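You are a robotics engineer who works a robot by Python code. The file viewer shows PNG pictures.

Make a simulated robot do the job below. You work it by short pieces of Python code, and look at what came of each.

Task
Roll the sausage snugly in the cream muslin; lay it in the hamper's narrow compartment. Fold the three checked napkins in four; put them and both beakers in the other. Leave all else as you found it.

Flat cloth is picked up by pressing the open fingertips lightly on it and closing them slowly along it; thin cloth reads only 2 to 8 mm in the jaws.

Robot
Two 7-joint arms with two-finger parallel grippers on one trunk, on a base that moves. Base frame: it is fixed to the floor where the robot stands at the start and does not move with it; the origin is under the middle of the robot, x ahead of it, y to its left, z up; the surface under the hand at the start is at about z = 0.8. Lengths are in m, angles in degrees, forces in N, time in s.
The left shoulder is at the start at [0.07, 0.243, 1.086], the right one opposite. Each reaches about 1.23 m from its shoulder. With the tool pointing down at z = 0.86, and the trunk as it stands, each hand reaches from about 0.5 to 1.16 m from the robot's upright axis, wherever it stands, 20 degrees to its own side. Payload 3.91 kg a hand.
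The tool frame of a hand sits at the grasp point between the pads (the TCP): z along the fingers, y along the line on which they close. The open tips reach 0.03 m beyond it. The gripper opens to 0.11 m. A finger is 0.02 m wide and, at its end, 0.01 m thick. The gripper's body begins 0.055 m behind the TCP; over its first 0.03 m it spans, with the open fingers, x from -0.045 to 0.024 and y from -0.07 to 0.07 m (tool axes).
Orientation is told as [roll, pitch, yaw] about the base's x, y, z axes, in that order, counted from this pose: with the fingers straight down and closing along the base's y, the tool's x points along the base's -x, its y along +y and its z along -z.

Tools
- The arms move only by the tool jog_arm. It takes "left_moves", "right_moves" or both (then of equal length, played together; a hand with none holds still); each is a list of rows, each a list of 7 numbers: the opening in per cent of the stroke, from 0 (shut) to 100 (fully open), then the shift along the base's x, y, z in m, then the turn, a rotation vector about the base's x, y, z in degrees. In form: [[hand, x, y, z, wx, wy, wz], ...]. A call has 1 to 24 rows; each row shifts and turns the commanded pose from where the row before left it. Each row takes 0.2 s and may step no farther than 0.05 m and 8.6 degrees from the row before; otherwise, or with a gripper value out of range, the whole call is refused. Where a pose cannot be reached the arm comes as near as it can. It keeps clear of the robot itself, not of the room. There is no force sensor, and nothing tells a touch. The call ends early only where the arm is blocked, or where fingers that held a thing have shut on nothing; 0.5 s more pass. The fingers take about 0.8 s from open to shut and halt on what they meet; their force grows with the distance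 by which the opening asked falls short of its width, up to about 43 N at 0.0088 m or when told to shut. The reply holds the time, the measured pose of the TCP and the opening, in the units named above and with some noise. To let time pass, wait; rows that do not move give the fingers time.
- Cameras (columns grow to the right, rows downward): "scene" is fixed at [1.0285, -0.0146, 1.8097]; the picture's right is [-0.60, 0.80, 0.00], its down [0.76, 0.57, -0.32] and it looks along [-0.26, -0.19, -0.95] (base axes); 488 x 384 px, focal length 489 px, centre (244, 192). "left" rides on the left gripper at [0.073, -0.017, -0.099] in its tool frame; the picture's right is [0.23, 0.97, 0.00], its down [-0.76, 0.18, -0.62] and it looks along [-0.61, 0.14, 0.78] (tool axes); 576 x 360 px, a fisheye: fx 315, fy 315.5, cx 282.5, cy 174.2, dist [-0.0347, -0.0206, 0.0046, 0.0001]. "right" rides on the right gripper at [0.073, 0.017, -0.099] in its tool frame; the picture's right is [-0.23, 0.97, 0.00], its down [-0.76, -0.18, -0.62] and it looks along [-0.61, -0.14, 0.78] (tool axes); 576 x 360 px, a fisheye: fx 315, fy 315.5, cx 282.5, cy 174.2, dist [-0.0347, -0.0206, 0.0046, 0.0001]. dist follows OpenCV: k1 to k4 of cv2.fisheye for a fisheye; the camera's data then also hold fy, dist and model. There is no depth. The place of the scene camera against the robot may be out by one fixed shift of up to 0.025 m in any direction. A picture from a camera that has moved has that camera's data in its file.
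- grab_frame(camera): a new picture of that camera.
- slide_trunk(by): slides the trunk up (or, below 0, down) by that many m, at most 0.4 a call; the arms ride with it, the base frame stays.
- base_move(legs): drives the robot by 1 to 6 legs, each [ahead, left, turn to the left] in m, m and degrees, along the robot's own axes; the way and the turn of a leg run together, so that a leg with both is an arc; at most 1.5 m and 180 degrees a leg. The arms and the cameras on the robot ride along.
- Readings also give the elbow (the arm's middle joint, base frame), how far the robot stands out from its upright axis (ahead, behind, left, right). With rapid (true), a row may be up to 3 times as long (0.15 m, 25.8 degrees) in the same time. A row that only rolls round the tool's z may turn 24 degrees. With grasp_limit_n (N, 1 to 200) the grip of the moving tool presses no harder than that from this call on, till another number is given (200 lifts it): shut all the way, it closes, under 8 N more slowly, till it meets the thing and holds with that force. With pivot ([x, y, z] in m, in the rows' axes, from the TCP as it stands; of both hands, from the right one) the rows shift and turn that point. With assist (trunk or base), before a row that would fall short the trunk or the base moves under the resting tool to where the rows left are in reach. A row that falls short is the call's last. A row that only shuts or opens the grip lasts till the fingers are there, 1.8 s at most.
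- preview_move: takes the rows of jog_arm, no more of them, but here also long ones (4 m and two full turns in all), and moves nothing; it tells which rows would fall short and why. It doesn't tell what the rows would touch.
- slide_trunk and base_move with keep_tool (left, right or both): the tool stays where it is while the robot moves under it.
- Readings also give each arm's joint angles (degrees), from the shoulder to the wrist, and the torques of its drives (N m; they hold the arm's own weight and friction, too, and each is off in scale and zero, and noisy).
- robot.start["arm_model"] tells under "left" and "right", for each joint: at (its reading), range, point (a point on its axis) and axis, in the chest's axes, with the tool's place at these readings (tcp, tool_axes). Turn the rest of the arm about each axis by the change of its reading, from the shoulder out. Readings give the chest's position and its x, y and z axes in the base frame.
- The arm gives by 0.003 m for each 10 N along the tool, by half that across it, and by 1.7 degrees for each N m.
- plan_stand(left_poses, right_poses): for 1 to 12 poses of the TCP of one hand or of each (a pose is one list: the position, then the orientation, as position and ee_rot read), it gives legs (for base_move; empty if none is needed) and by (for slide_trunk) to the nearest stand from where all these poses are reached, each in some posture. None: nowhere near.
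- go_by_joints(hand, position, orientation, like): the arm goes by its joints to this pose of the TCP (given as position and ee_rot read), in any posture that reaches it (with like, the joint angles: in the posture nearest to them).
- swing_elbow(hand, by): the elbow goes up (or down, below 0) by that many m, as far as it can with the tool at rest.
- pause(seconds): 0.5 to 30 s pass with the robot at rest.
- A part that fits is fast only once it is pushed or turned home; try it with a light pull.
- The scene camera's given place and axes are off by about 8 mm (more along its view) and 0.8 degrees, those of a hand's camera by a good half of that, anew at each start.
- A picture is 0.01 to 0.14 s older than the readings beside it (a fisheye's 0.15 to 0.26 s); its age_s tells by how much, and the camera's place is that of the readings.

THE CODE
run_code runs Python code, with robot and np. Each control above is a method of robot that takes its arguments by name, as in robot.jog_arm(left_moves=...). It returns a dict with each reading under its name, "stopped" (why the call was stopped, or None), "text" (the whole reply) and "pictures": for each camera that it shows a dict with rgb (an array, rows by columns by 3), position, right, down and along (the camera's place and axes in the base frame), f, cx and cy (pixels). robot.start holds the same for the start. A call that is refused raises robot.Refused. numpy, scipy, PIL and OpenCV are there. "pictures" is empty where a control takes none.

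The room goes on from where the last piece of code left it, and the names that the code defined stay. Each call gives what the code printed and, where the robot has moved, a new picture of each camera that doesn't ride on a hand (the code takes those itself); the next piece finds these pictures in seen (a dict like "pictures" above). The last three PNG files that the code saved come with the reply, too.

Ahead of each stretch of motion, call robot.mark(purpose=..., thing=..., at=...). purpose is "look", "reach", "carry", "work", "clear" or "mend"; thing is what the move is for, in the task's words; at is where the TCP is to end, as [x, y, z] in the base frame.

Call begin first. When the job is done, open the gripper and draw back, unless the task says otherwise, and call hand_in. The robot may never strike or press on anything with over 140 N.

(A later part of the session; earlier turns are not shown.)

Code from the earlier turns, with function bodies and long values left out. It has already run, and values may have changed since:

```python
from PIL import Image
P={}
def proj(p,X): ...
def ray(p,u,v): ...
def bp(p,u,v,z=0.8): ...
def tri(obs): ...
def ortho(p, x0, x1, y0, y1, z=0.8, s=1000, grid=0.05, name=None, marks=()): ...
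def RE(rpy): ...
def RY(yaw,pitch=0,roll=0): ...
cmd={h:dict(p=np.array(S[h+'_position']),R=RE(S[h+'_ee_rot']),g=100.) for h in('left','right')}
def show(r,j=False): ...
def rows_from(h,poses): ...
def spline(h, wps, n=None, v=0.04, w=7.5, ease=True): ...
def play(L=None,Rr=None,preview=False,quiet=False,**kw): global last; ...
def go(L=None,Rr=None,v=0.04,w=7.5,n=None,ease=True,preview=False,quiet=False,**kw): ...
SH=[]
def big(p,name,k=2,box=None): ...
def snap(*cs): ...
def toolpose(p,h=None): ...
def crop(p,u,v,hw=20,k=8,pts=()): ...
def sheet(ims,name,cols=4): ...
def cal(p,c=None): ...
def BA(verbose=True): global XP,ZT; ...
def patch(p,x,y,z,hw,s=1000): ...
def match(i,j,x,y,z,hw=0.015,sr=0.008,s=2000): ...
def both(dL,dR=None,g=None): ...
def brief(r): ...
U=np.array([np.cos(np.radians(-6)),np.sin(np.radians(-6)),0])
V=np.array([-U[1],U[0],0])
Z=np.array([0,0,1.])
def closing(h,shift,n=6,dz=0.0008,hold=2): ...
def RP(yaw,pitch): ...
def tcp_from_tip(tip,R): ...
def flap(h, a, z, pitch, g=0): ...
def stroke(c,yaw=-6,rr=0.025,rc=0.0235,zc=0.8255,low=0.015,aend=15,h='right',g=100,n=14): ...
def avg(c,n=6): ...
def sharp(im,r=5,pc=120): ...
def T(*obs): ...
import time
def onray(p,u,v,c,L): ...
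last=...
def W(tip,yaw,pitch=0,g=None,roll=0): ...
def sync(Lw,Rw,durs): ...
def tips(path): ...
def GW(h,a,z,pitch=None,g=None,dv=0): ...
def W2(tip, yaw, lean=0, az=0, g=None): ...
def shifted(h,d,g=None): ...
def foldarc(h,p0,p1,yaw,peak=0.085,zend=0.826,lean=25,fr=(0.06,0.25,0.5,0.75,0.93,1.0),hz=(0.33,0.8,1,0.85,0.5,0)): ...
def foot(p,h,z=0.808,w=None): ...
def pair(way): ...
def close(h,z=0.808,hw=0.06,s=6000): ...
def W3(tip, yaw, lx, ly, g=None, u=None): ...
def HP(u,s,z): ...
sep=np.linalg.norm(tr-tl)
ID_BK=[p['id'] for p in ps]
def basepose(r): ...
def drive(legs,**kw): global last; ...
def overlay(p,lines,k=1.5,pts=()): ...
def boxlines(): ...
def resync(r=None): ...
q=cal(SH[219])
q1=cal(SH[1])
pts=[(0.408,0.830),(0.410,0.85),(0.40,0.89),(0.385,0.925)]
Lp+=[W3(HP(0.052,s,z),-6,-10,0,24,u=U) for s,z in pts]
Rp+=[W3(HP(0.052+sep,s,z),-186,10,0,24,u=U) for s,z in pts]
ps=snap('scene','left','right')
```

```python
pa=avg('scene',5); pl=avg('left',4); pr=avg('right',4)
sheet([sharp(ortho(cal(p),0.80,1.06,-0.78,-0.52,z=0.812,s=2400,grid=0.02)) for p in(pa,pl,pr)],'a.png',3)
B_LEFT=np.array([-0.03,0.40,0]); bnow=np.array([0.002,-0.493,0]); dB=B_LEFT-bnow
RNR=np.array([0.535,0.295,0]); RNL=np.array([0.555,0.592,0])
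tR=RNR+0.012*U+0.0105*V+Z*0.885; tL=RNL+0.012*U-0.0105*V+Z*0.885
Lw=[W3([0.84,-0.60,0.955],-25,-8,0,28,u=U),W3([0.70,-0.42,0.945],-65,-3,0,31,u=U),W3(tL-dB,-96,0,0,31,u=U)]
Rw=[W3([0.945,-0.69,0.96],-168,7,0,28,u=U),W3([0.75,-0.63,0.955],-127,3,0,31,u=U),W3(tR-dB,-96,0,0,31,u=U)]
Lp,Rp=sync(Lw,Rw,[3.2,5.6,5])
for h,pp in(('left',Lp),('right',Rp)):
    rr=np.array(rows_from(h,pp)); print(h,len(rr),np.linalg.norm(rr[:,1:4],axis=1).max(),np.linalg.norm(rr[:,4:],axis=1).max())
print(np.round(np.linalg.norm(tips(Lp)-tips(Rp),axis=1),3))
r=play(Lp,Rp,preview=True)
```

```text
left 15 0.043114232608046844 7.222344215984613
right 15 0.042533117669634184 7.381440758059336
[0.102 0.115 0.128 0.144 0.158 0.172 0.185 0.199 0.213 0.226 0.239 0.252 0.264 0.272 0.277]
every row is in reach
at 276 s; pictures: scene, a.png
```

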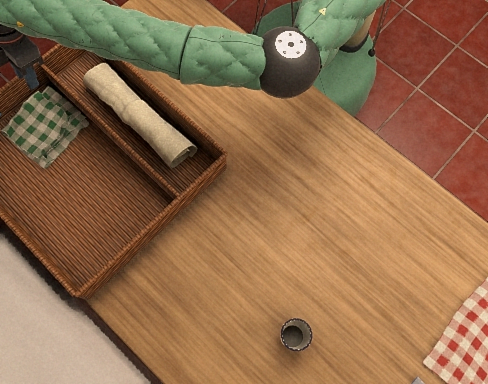

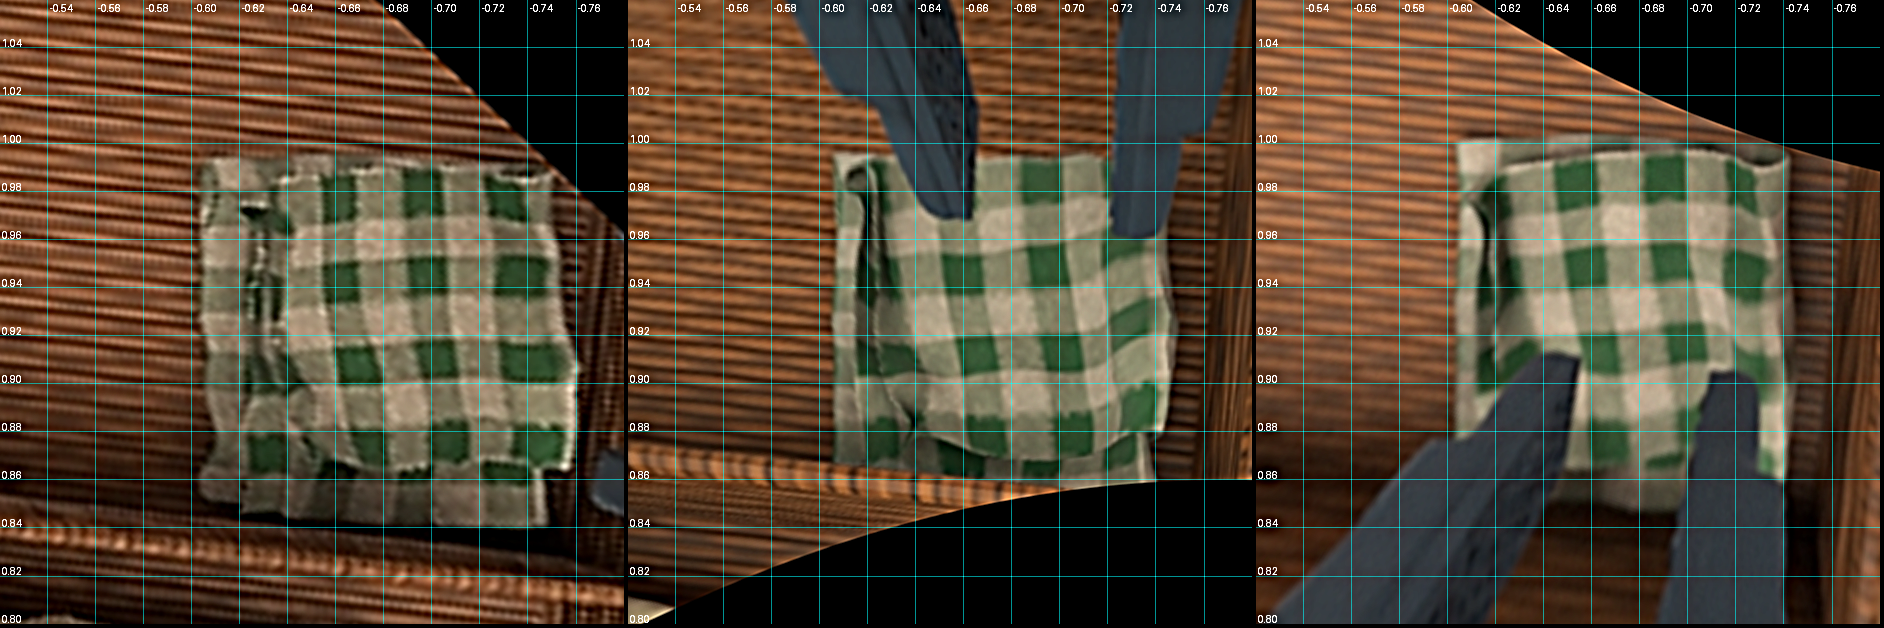

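```python
robot.mark(purpose='reach',thing='red checked napkin',at=list(tR+Z*(-0.055)))
r=play(Lp,Rp); show(r,True)
OFF={h:np.array(last[h+'_position'])-cmd[h]['p'] for h in cmd}
if not r['stopped']:
    r=drive([[float(dB[0]),float(dB[1]),0]])
    ps=snap('left','right')
    sheet([Image.fromarray(P[h]['rgb']).resize((1152,720),Image.BICUBIC) for h in('left','right')],'b.png',1)
    print(OFF,last['chest position'])
```

```text
t 280.6 stop=None
 left p=[ 0.5968 -0.3121  0.9176] rot=[0.1, -0.4, -96.0] w=0.0337  err=[-1.   0.6  2.6]
 right p=[ 0.577  -0.5864  0.9174] rot=[-0.1, -0.3, -96.4] w=0.0347  err=[-3.   2.4  2.4]
t 280.6 stop=None
 left p=[ 0.5968 -0.3121  0.9176] rot=[0.1, -0.4, -96.0] w=0.0337  err=[-1.   0.6  2.6]
   q=[86.4, 52.9, -82.2, 128.4, 90.9, -94.8, -20.7] tq=[37.57, -0.86, 30.14, -2.61, -0.13, 0.31, 0.76] el=[0.425, 0.16, 1.067]
 right p=[ 0.577  -0.5864  0.9174] rot=[-0.1, -0.3, -96.4] w=0.0347  err=[-3.   2.4  2.4]
   q=[110.3, 41.5, -108.9, 128.6, -81.6, 77.0, 0.2] tq=[34.06, -3.83, 15.68, -3.03, 0.04, 0.14, -0.25] el=[0.478, -1.066, 1.222]
[-0.0268, 0.3984, -0.5] None
t 285.9 stop=None
 left p=[0.5722 0.5759 0.9173] rot=[0.1, -0.3, -96.7] w=0.0337  err=[ 0.6 -2.3  2.3]
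 right p=[0.549 0.302 0.917] rot=[-0.1, -0.3, -97.1] w=0.0347  err=[-2.4 -0.2  2. ]
{'left': array([-0.001 ,  0.0006,  0.0026]), 'right': array([-0.003 ,  0.0024,  0.0024])} [-0.0166, 0.4041, 1.0841]
at 286 s; pictures: scene, b.png
```

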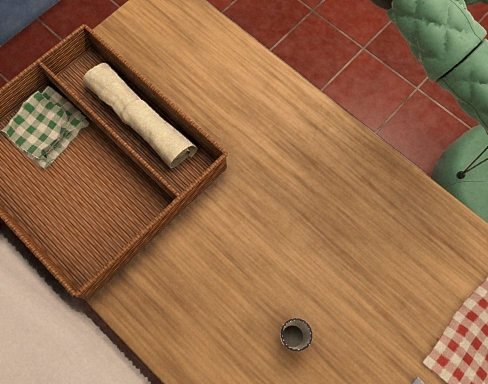

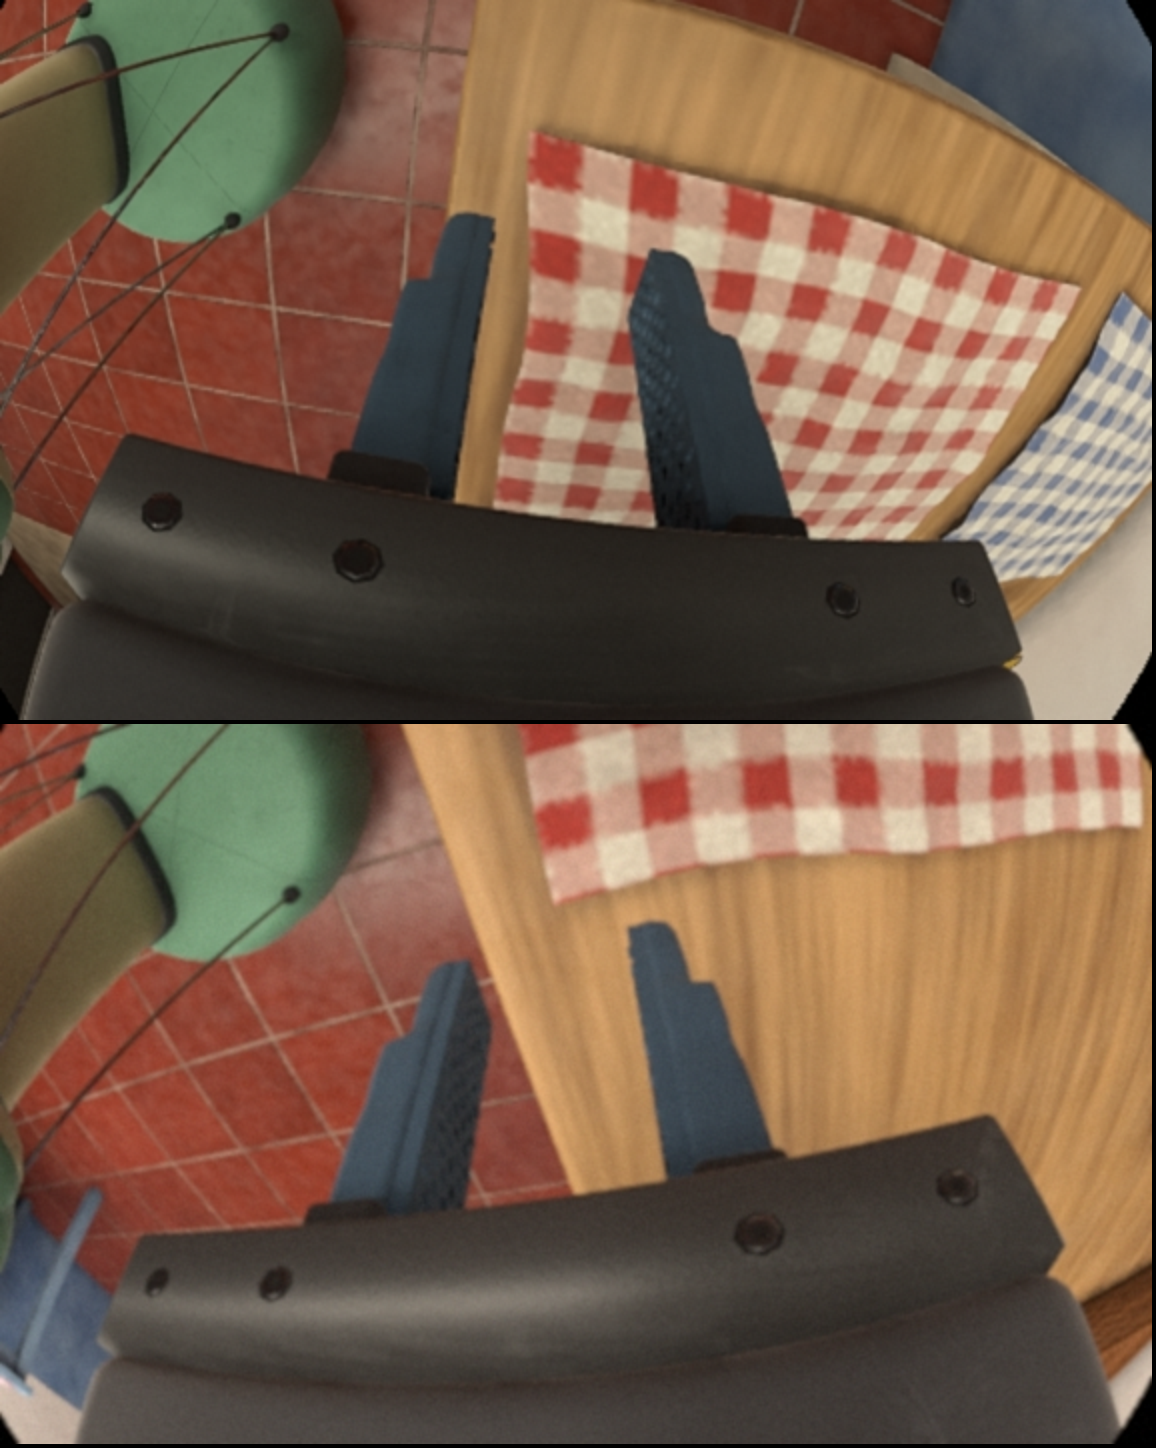

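```python
resync()
ql,qr=cal(P['left']),cal(P['right'])
k=lambda u,v:((u+.5)/2-.5,(v+.5)/2-.5)
RNL=bp(ql,*k(533,131),0.801); RFL=bp(ql,*k(1081,287),0.801); RNR=bp(qr,*k(556,904-724),0.801); RFR=bp(qr,*k(1142,825-724),0.801)
print(RNL,RFL,RNR,RFR,'blueNL',bp(ql,*k(1124,292),0.801))
for a,b in((RNL,RFL),(RNR,RFR),(RNL,RNR),(RFL,RFR)): print(np.linalg.norm(a-b),np.degrees(np.arctan2(*(b-a)[[1,0]])))
sheet([close('left',0.801),close('right',0.801)],'c.png',2)
sheet([ortho(ql,0.48,0.95,0.2,0.68,z=0.801,s=1600),ortho(qr,0.48,0.95,0.2,0.68,z=0.801,s=1600)],'a.png',2)
```

```text
[0.5618 0.5801 0.801 ] [0.8587 0.5559 0.801 ] [0.5411 0.2865 0.801 ] [0.8433 0.2622 0.801 ] blueNL [0.9077 0.5608 0.801 ]
0.297904359255396 -4.672131778825997
0.3031362249018534 -4.599485378767442
0.2943772981387726 -94.03083452757171
0.29409813146255676 -93.01078925180782
at 286 s; pictures: c.png, a.png
```

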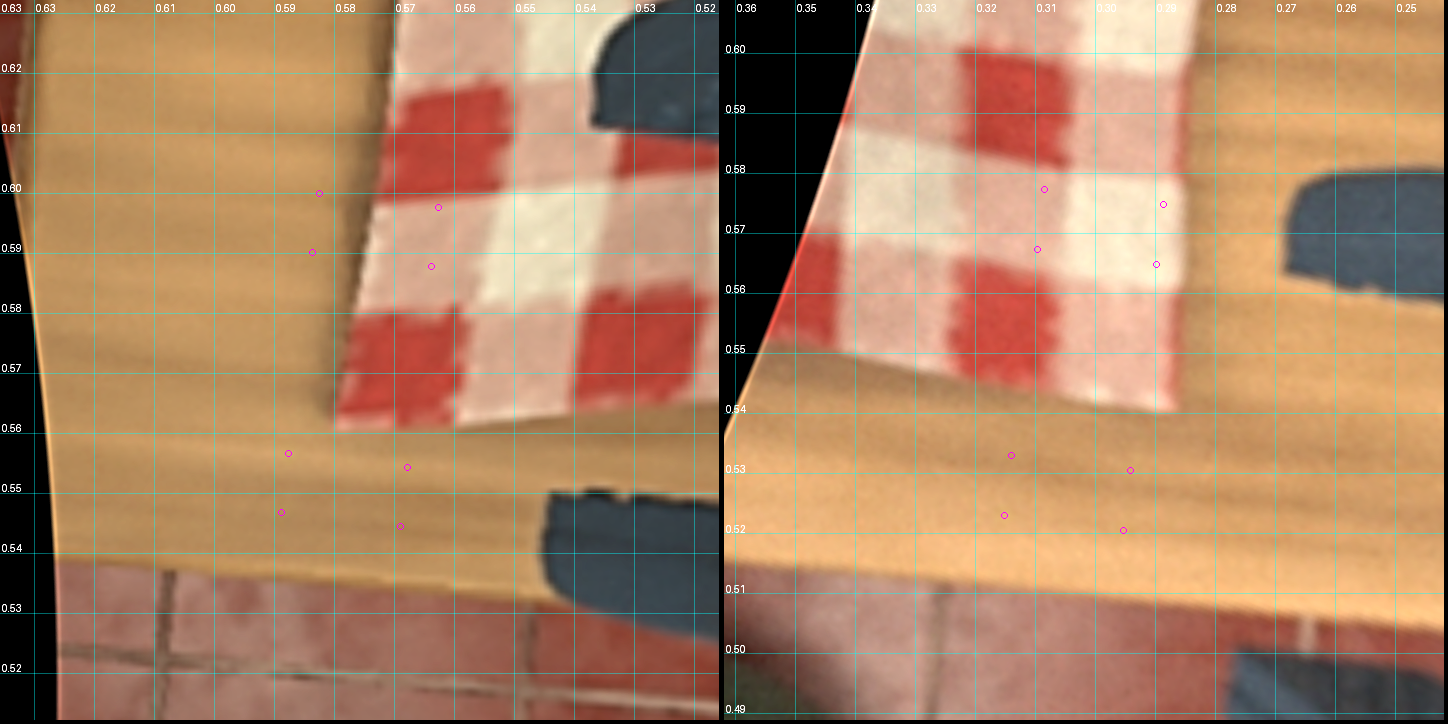

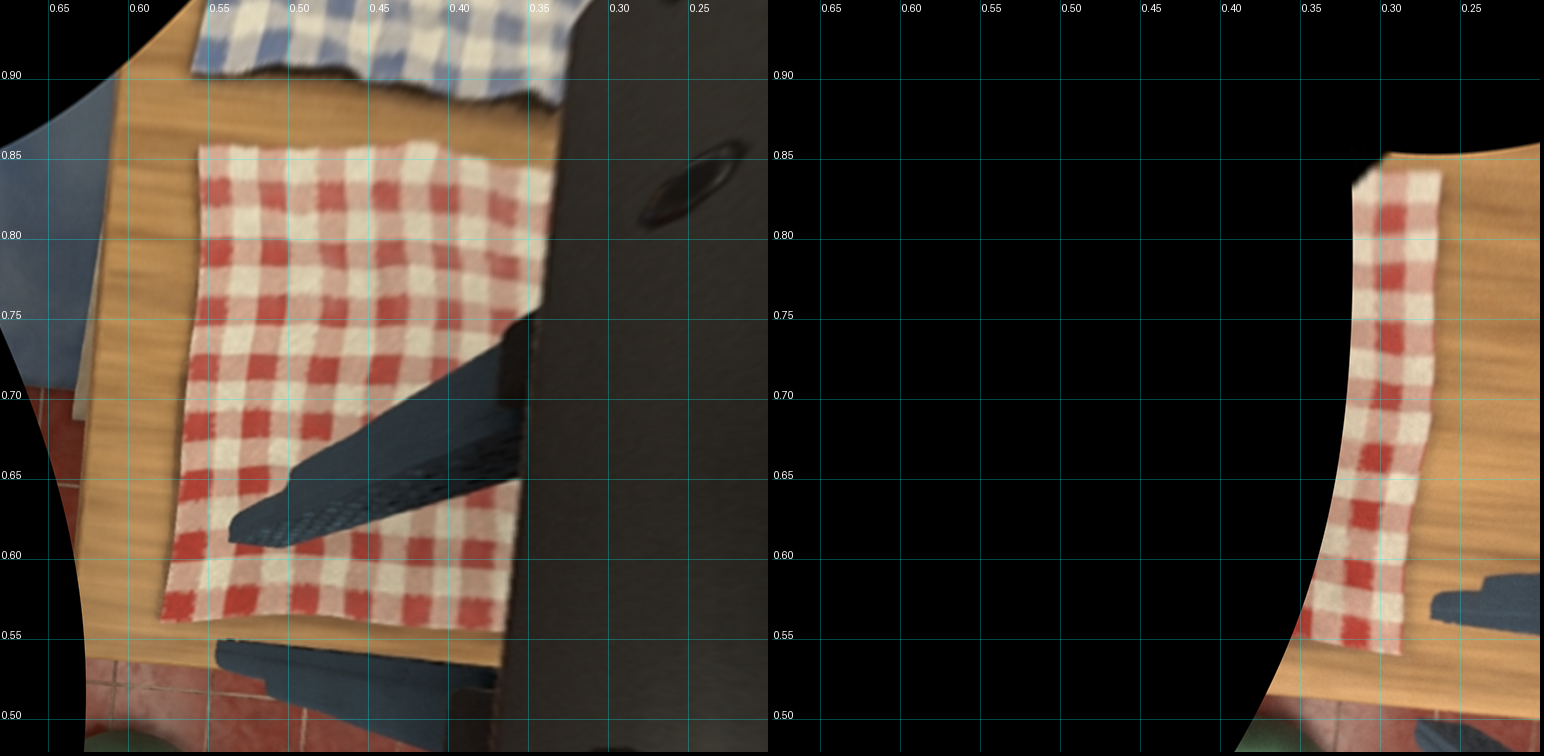

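```python
RFR=np.array([0.837,0.262,0.801]); RFL=np.array([0.857,0.556,0.801])
oL=np.r_[OFF['left'][:2],0]; oR=np.r_[OFF['right'][:2],0]
gL=np.array([0.5735,0.567,0.7985])-oL; gR=np.array([0.5548,0.297,0.7985])-oR*0.7
Lp,Rp=sync([W(gL+Z*0.025,-94,0,31),W(gL,-94,0,31)],[W(gR+Z*0.025,-97,0,31),W(gR,-97,0,31)],[2.2,2.3])
r=play(Lp,Rp); brief(r)
sheet([close('left',0.801),close('right',0.801)],'c.png',2)
```

```text
t 287.9 stop=None
 left p=[0.5729 0.568  0.8313] rot=[-0.1, -0.4, -94.4] w=0.0338  err=[-1.6  1.6  2.8]
 right p=[0.5538 0.2984 0.8312] rot=[-0.1, -0.5, -97.7] w=0.0347  err=[-3.1  3.1  2.7]
l z=0.8313 e=[-1.6  1.6  2.8] tq=[35.91, 0.56, 29.15, 0.58] w=0.0338 | r z=0.8312 e=[-3.1  3.1  2.7] tq=[33.18, -4.16, 14.82, -0.56] w=0.0347
at 288 s; pictures: scene, c.png
```

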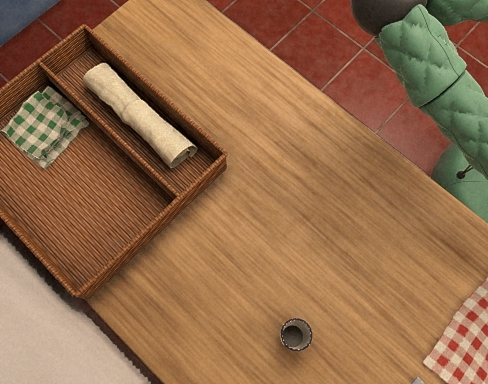

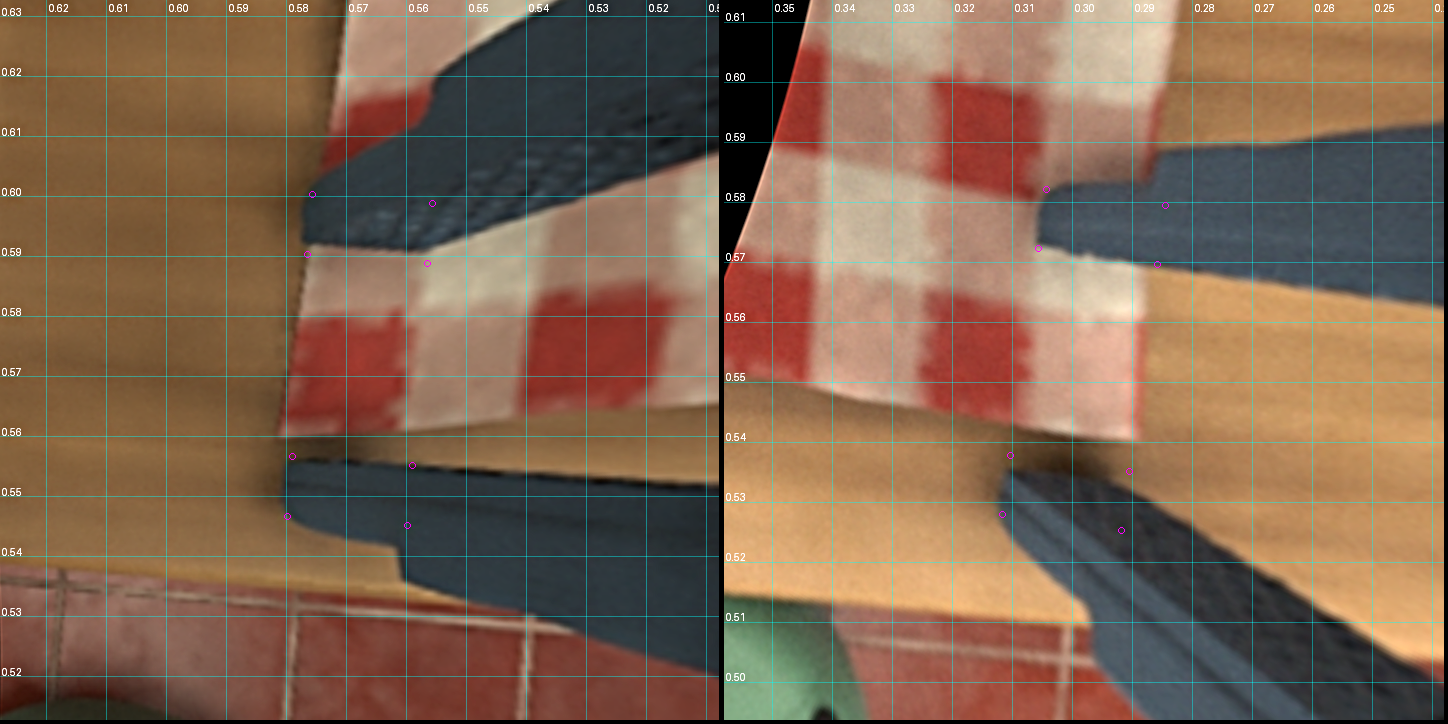

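```python
Lp=[shifted('left',[0,0,-0.001])]+closing('left',U*0.006,n=6,dz=-0.001)
Rp=[shifted('right',[0,0,-0.001])]+closing('right',U*0.006,n=6,dz=-0.001)
r=play(Lp,Rp); brief(r)
sheet([close('left',0.801),close('right',0.801)],'c.png',2)
sheet([Image.fromarray(P[h]['rgb']).resize((1152,720),Image.BICUBIC) for h in('left','right')],'b.png',1)
```

```text
t 289.8 stop=None
 left p=[0.5792 0.5672 0.8312] rot=[0.0, -0.6, -94.2] w=0.0019  err=[-1.3  1.4  3.7]
 right p=[0.5594 0.2983 0.8313] rot=[0.0, -0.4, -97.5] w=0.0017  err=[-3.5  3.6  3.8]
l z=0.8312 e=[-1.3  1.4  3.7] tq=[35.65, 0.36, 26.3, -1.67] w=0.0019 | r z=0.8313 e=[-3.5  3.6  3.8] tq=[34.01, -2.25, 13.89, -1.68] w=0.0017
at 290 s; pictures: scene, c.png, b.png
```

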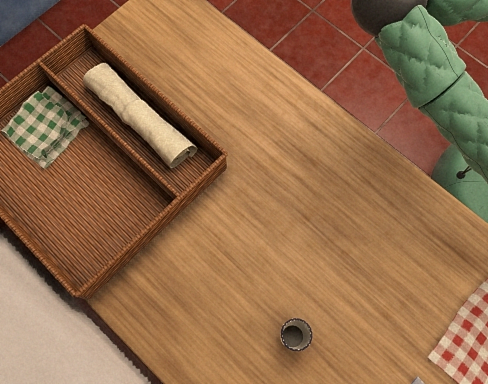

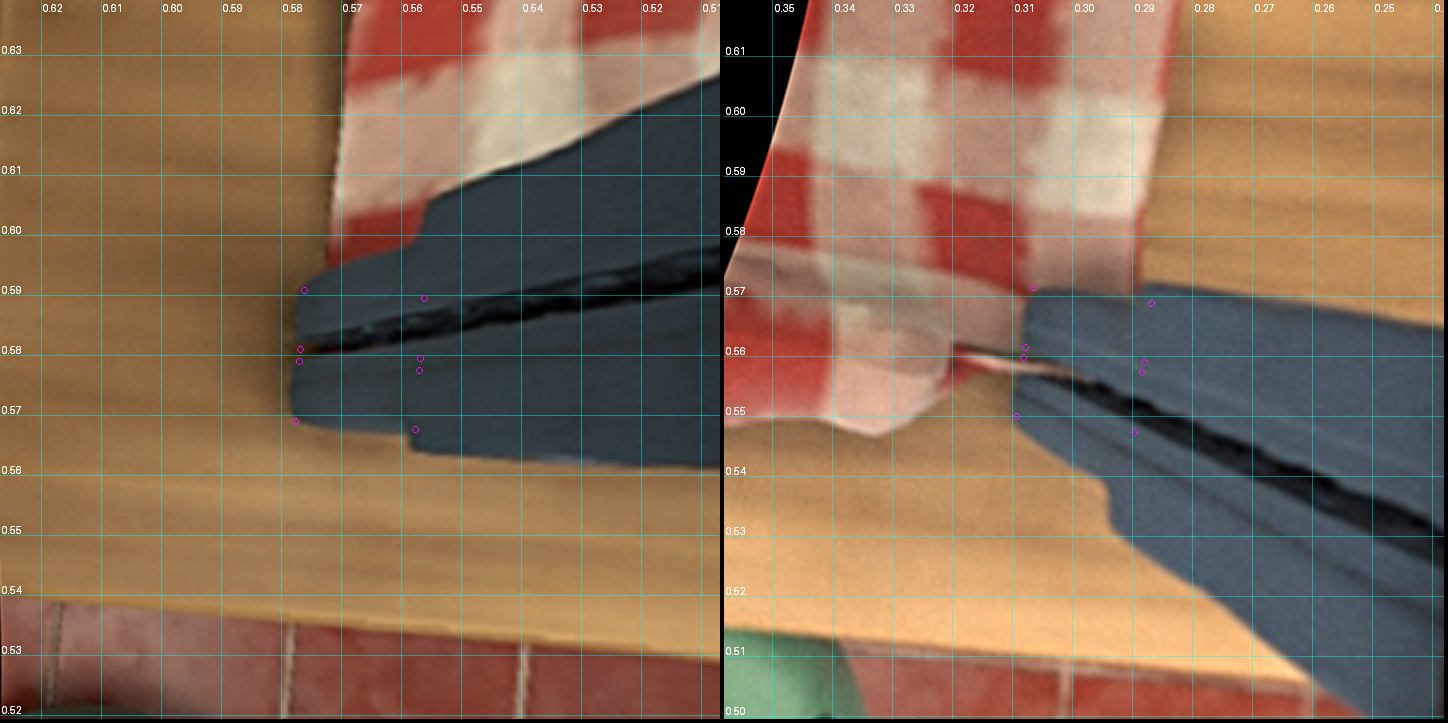

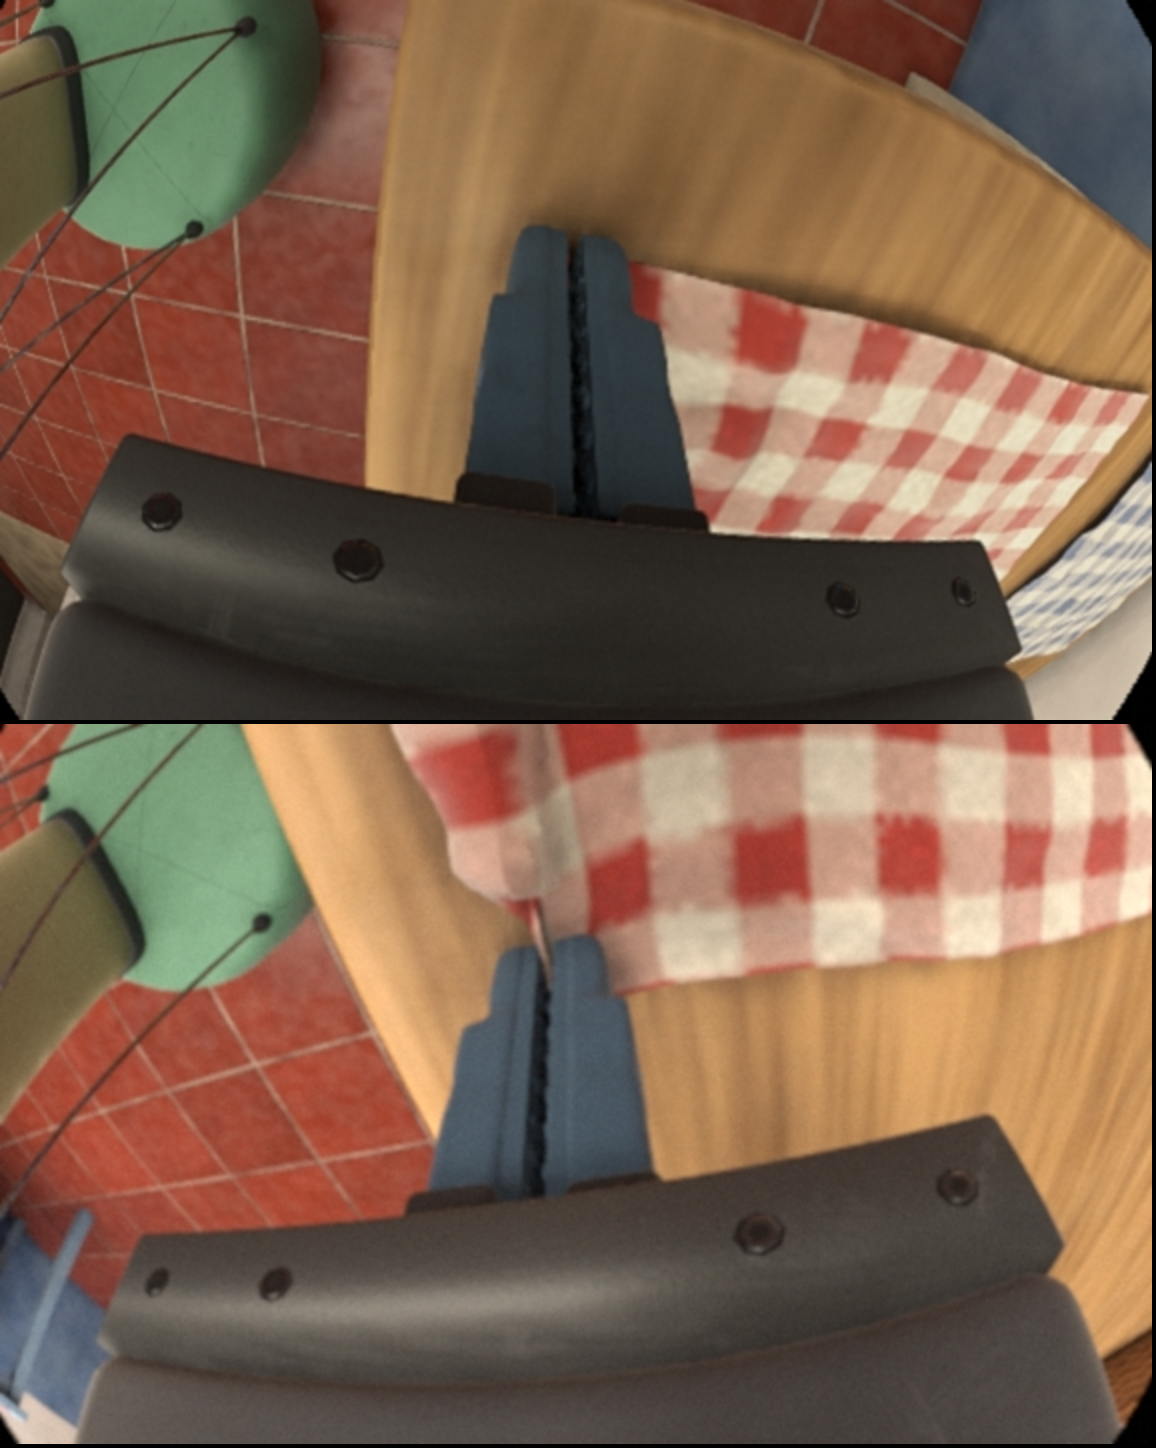

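```python
ps=avg('scene',4)
a=sharp(ortho(cal(ps),0.78,0.90,0.20,0.32,z=0.802,s=5000,grid=0.01))
b=sharp(ortho(cal(P['left']),0.79,0.91,0.50,0.62,z=0.802,s=5000,grid=0.01))
c=sharp(ortho(cal(SH[ID_BK[0]]),0.78,0.90,0.20,0.32,z=0.802,s=5000,grid=0.01))
sheet([b,a,c],'a.png',3)
```

```text
at 290 s; pictures: a.png
```

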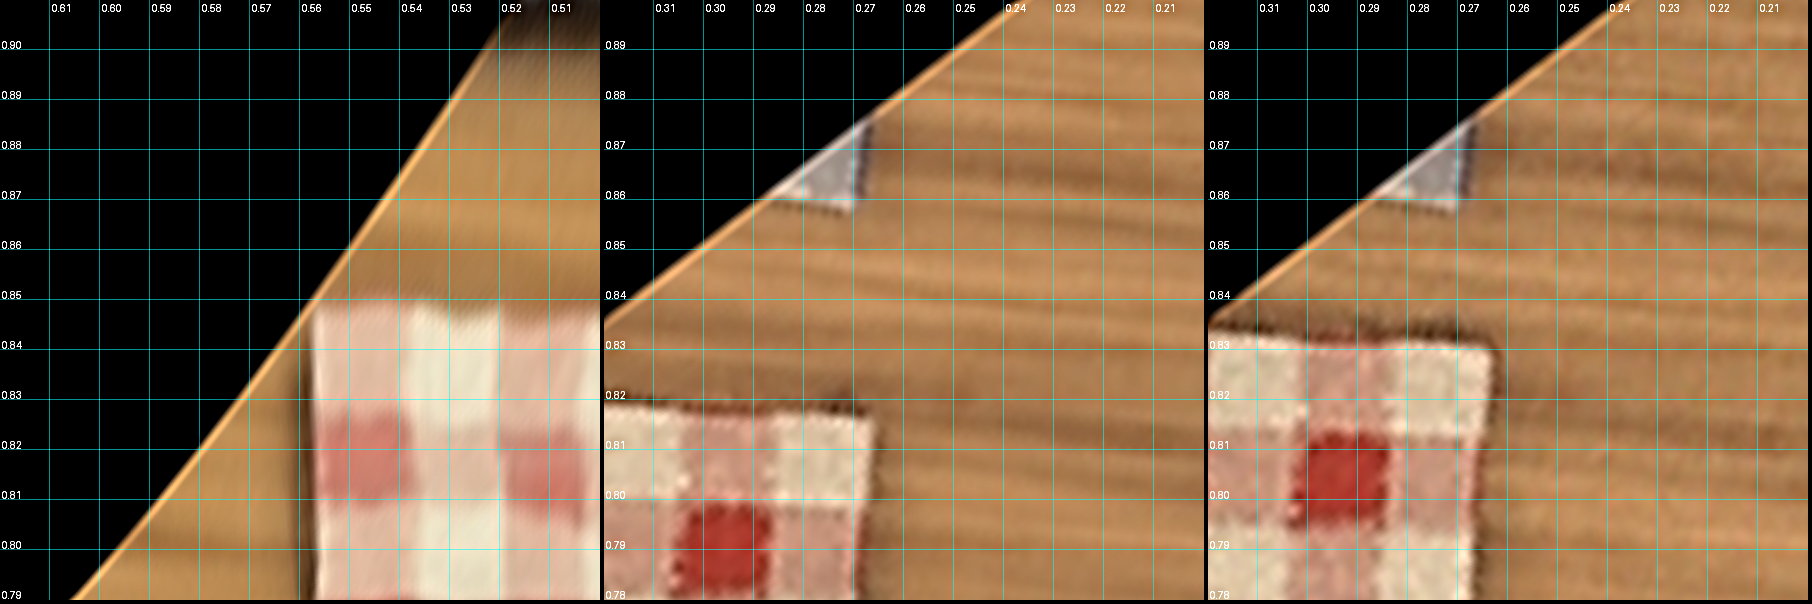

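```python
def tip(h): return cmd[h]['p']-cmd[h]['R'].apply([0,0,0.03])
eL=np.array([0.799,0.553,0])-oL; eR=np.array([0.774,0.278,0])-oR
robot.mark(purpose='work',thing='red checked napkin',at=[0.788,0.278,0.85])
Lw=foldarc('left',tip('left'),eL,-94.5,peak=0.095,zend=0.822,lean=27)
Rw=foldarc('right',tip('right'),eR,-95.5,peak=0.095,zend=0.822,lean=27)
Lp,Rp=sync(Lw,Rw,[2,3,3,3,3,2.5])
print(np.round(tips(Lp),3)[:,[0,2]].tolist()); print(np.round(np.linalg.norm(tips(Lp)-tips(Rp),axis=1),3))
r=play(Lp,Rp); brief(r)
ps=snap('scene','left','right')
sheet([Image.fromarray(P[h]['rgb']).resize((1152,720),Image.BICUBIC) for h in('left','right')],'b.png',1)
sheet([sharp(ortho(cal(P['left']),0.66,0.90,0.46,0.62,z=0.802,s=3500,grid=0.01)),sharp(ortho(cal(P['right']),0.64,0.88,0.20,0.36,z=0.802,s=3500,grid=0.01)),sharp(ortho(cal(P['scene']),0.64,0.88,0.20,0.36,z=0.802,s=3500,grid=0.01))],'a.png',3)
```

```text
[[0.583, 0.808], [0.59, 0.827], [0.601, 0.845], [0.615, 0.862], [0.632, 0.876], [0.649, 0.885], [0.669, 0.892], [0.689, 0.896], [0.708, 0.894], [0.728, 0.89], [0.746, 0.884], [0.762, 0.877], [0.776, 0.867], [0.786, 0.856], [0.794, 0.842], [0.799, 0.829], [0.8, 0.822]]
[0.272 0.272 0.272 0.273 0.273 0.274 0.274 0.275 0.275 0.276 0.276 0.277 0.277 0.277 0.278 0.278 0.278]
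t 293.7 stop=None
 left p=[0.8126 0.5522 0.8512] rot=[-26.6, -1.0, -94.4] w=0.0019  err=[-1.   0.6  2.5]
 right p=[0.788  0.2785 0.851 ] rot=[-27.2, -0.5, -95.9] w=0.0017  err=[-2.6  4.1  2.3]
l z=0.8512 e=[-1.   0.6  2.5] tq=[56.94, 1.36, 30.38, -3.4] w=0.0019 | r z=0.8510 e=[-2.6  4.1  2.3] tq=[50.23, 1.72, 16.57, -3.67] w=0.0017
at 294 s; pictures: scene, b.png, a.png
```

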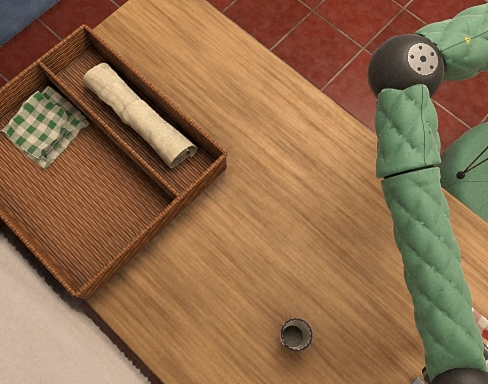

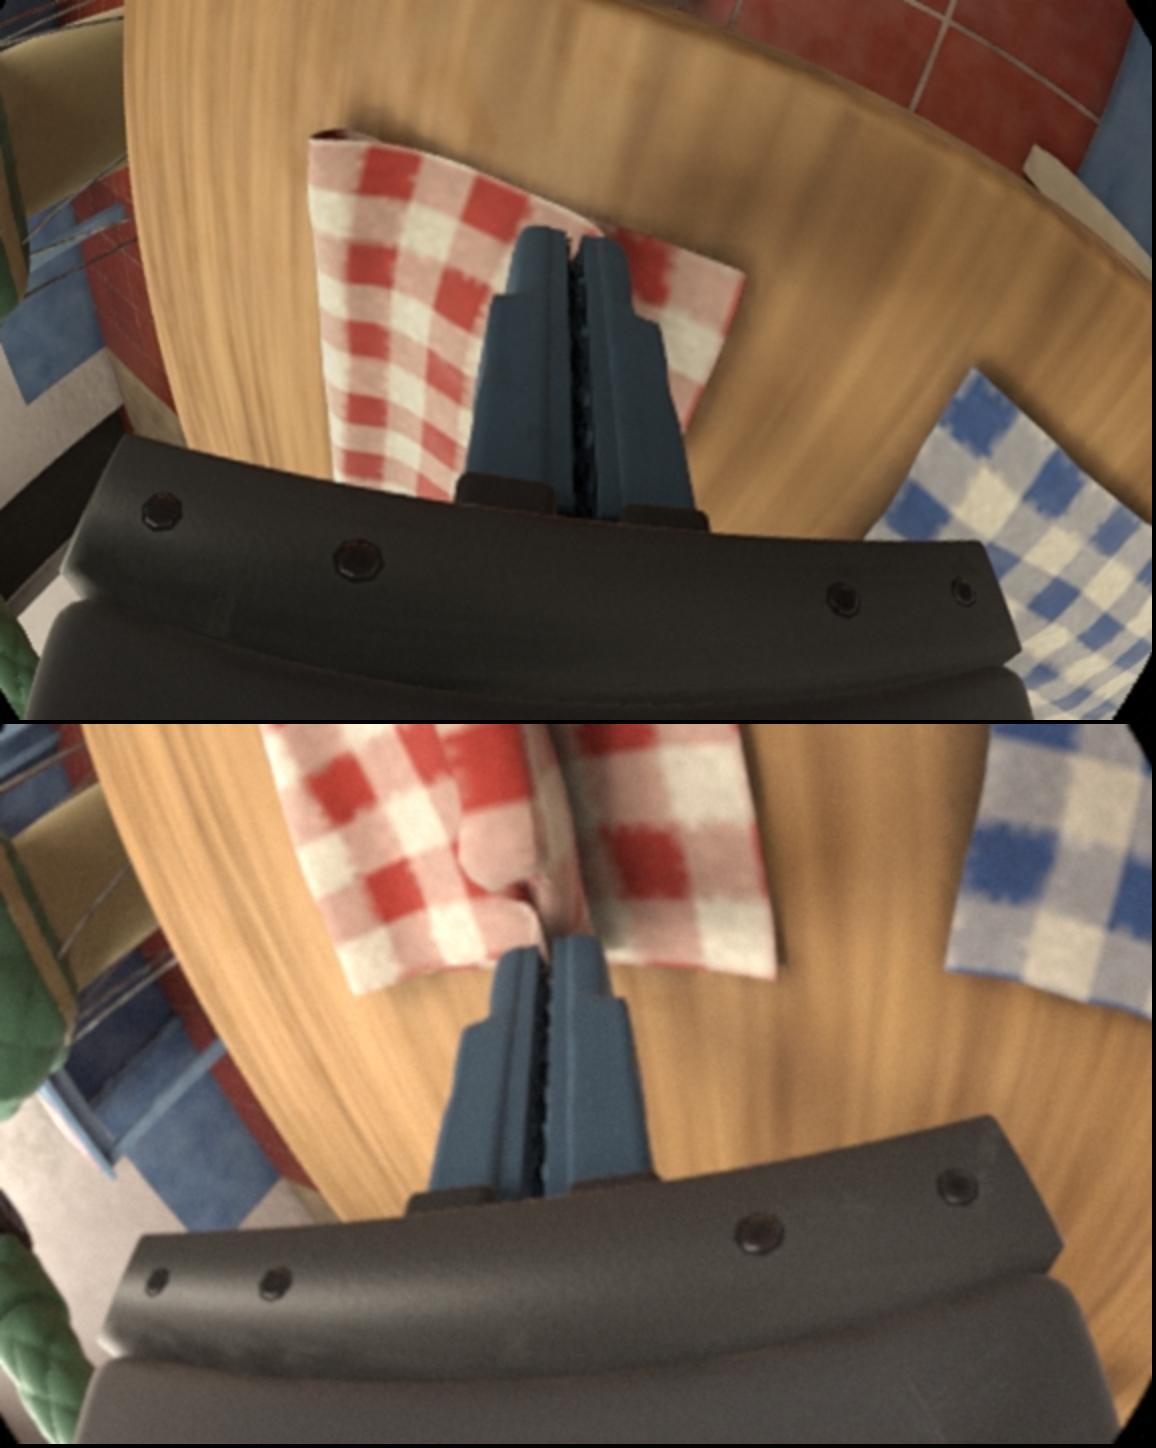

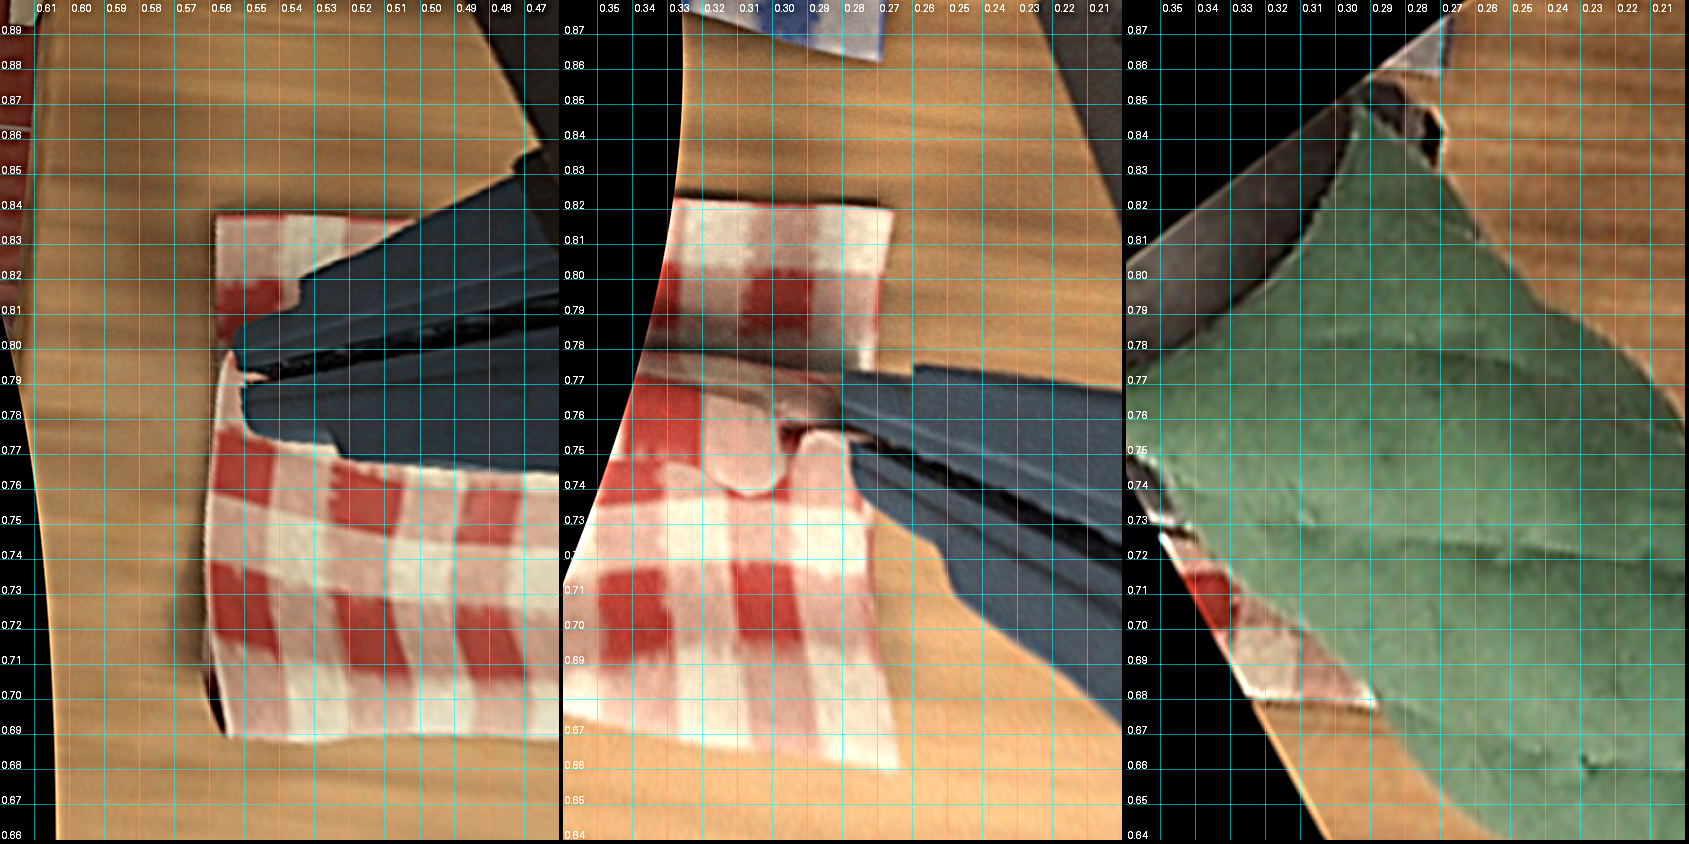

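```python
Lp=[shifted('left',U*0.003+Z*0.002,12),shifted('left',U*0.006+Z*0.004,24),shifted('left',U*0.008+Z*0.005,26)]
Rp=[shifted('right',U*0.005+Z*0.002,12),shifted('right',U*0.010+Z*0.004,24),shifted('right',U*0.012+Z*0.005,26)]
r=play(Lp,Rp); brief(r)
time.sleep(0.5)
ps=snap('left','right')
sheet([Image.fromarray(P[h]['rgb']).resize((1152,720),Image.BICUBIC) for h in('left','right')],'b.png',1)
```

```text
t 295.0 stop=None
 left p=[0.8209 0.5521 0.8558] rot=[-27.1, -0.9, -94.4] w=0.0287  err=[-0.7  1.4  2.1]
 right p=[0.7995 0.2768 0.8556] rot=[-27.0, -0.7, -96.0] w=0.0287  err=[-3.   3.7  1.9]
l z=0.8558 e=[-0.7  1.4  2.1] tq=[57.39, -1.69, 31.92, -2.41] w=0.0287 | r z=0.8556 e=[-3.   3.7  1.9] tq=[50.05, -1.81, 18.16, -2.7] w=0.0287
at 295 s; pictures: scene, b.png
```

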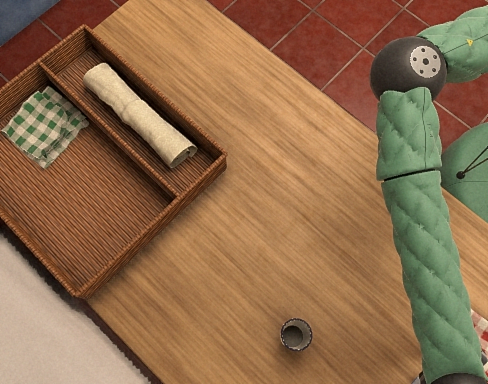

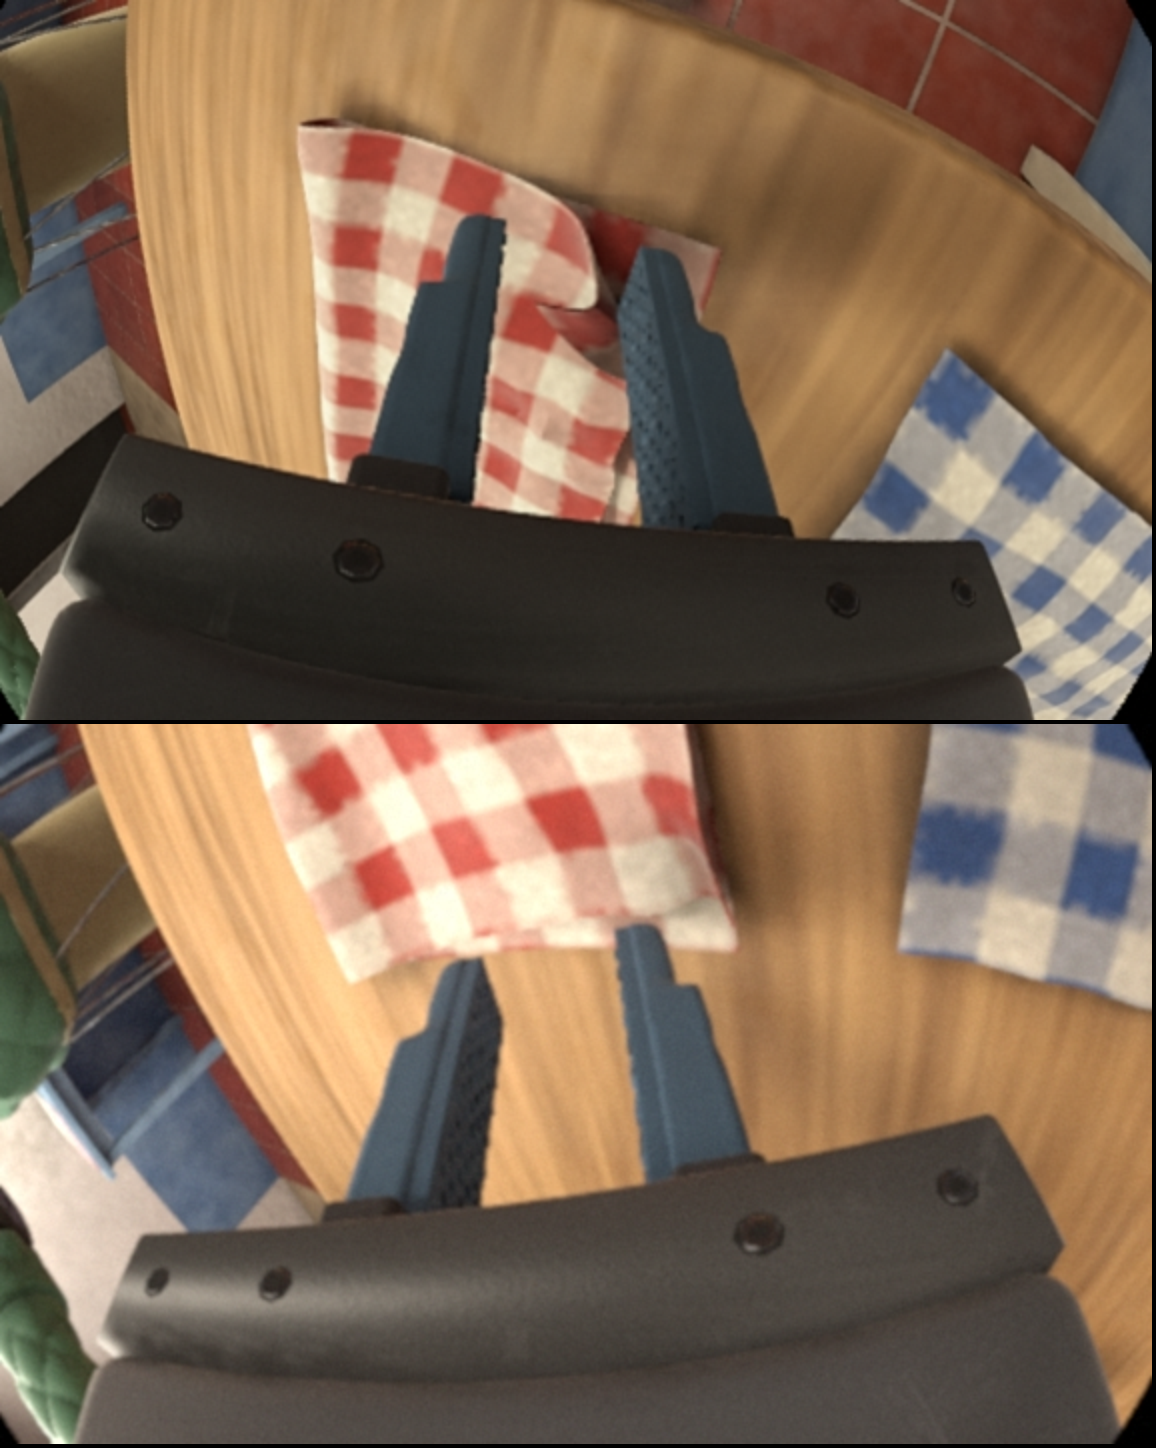

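```python
tL0,tR0=tip('left'),tip('right')
robot.mark(purpose='reach',thing='red checked napkin (right end, for the second fold)',at=[0.69,0.285,0.832])
Lw=[W2(tL0+U*0.020+Z*0.001,-94.5,27,-5,28),W2(tL0+U*0.040+Z*0.006,-94.5,27,-5,28),W2(tL0+U*0.042+Z*0.04,-85,20,-5,30),W2([0.80,0.52,0.90],-65,8,-5,33)]
Rw=[W2(tR0+U*0.003+Z*0.012,-99,25,-5,28),W2(tR0+U*0.004+Z*0.03,-110,21,-5,30),W2(tR0+U*0.006+Z*0.05,-124,17,-5,32),W2([0.795,0.277,0.895],-145,12,-5,33)]
Lp,Rp=sync(Lw,Rw,[1.8,1.8,2,3])
for h,pp in(('left',Lp),('right',Rp)):
    rr=np.array(rows_from(h,pp)); print(h,len(rr),np.linalg.norm(rr[:,1:4],axis=1).max(),np.linalg.norm(rr[:,4:],axis=1).max())
r=play(Lp,Rp)
time.sleep(0.3)
ps=snap('left','right')
sheet([Image.fromarray(P[h]['rgb']).resize((1152,720),Image.BICUBIC) for h in('left','right')],'b.png',1)
sheet([sharp(ortho(cal(P[h]),0.64,0.90,0.22,0.60,z=0.804,s=2400,grid=0.02)) for h in('left','right')],'a.png',2)
```

```text
left 10 0.023830773609779834 7.631019113758045
right 10 0.01082870244715143 7.153963010856225
t 297.5 stop=None
 left p=[0.8033 0.5208 0.9314] rot=[-6.8, 3.7, -65.3] w=0.0359  err=[-0.9  1.2  1.7]
 right p=[0.7981 0.2802 0.9262] rot=[-7.7, -9.6, -145.3] w=0.0359  err=[-3.1  3.7  1.9]
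at 297 s; pictures: scene, b.png, a.png
```

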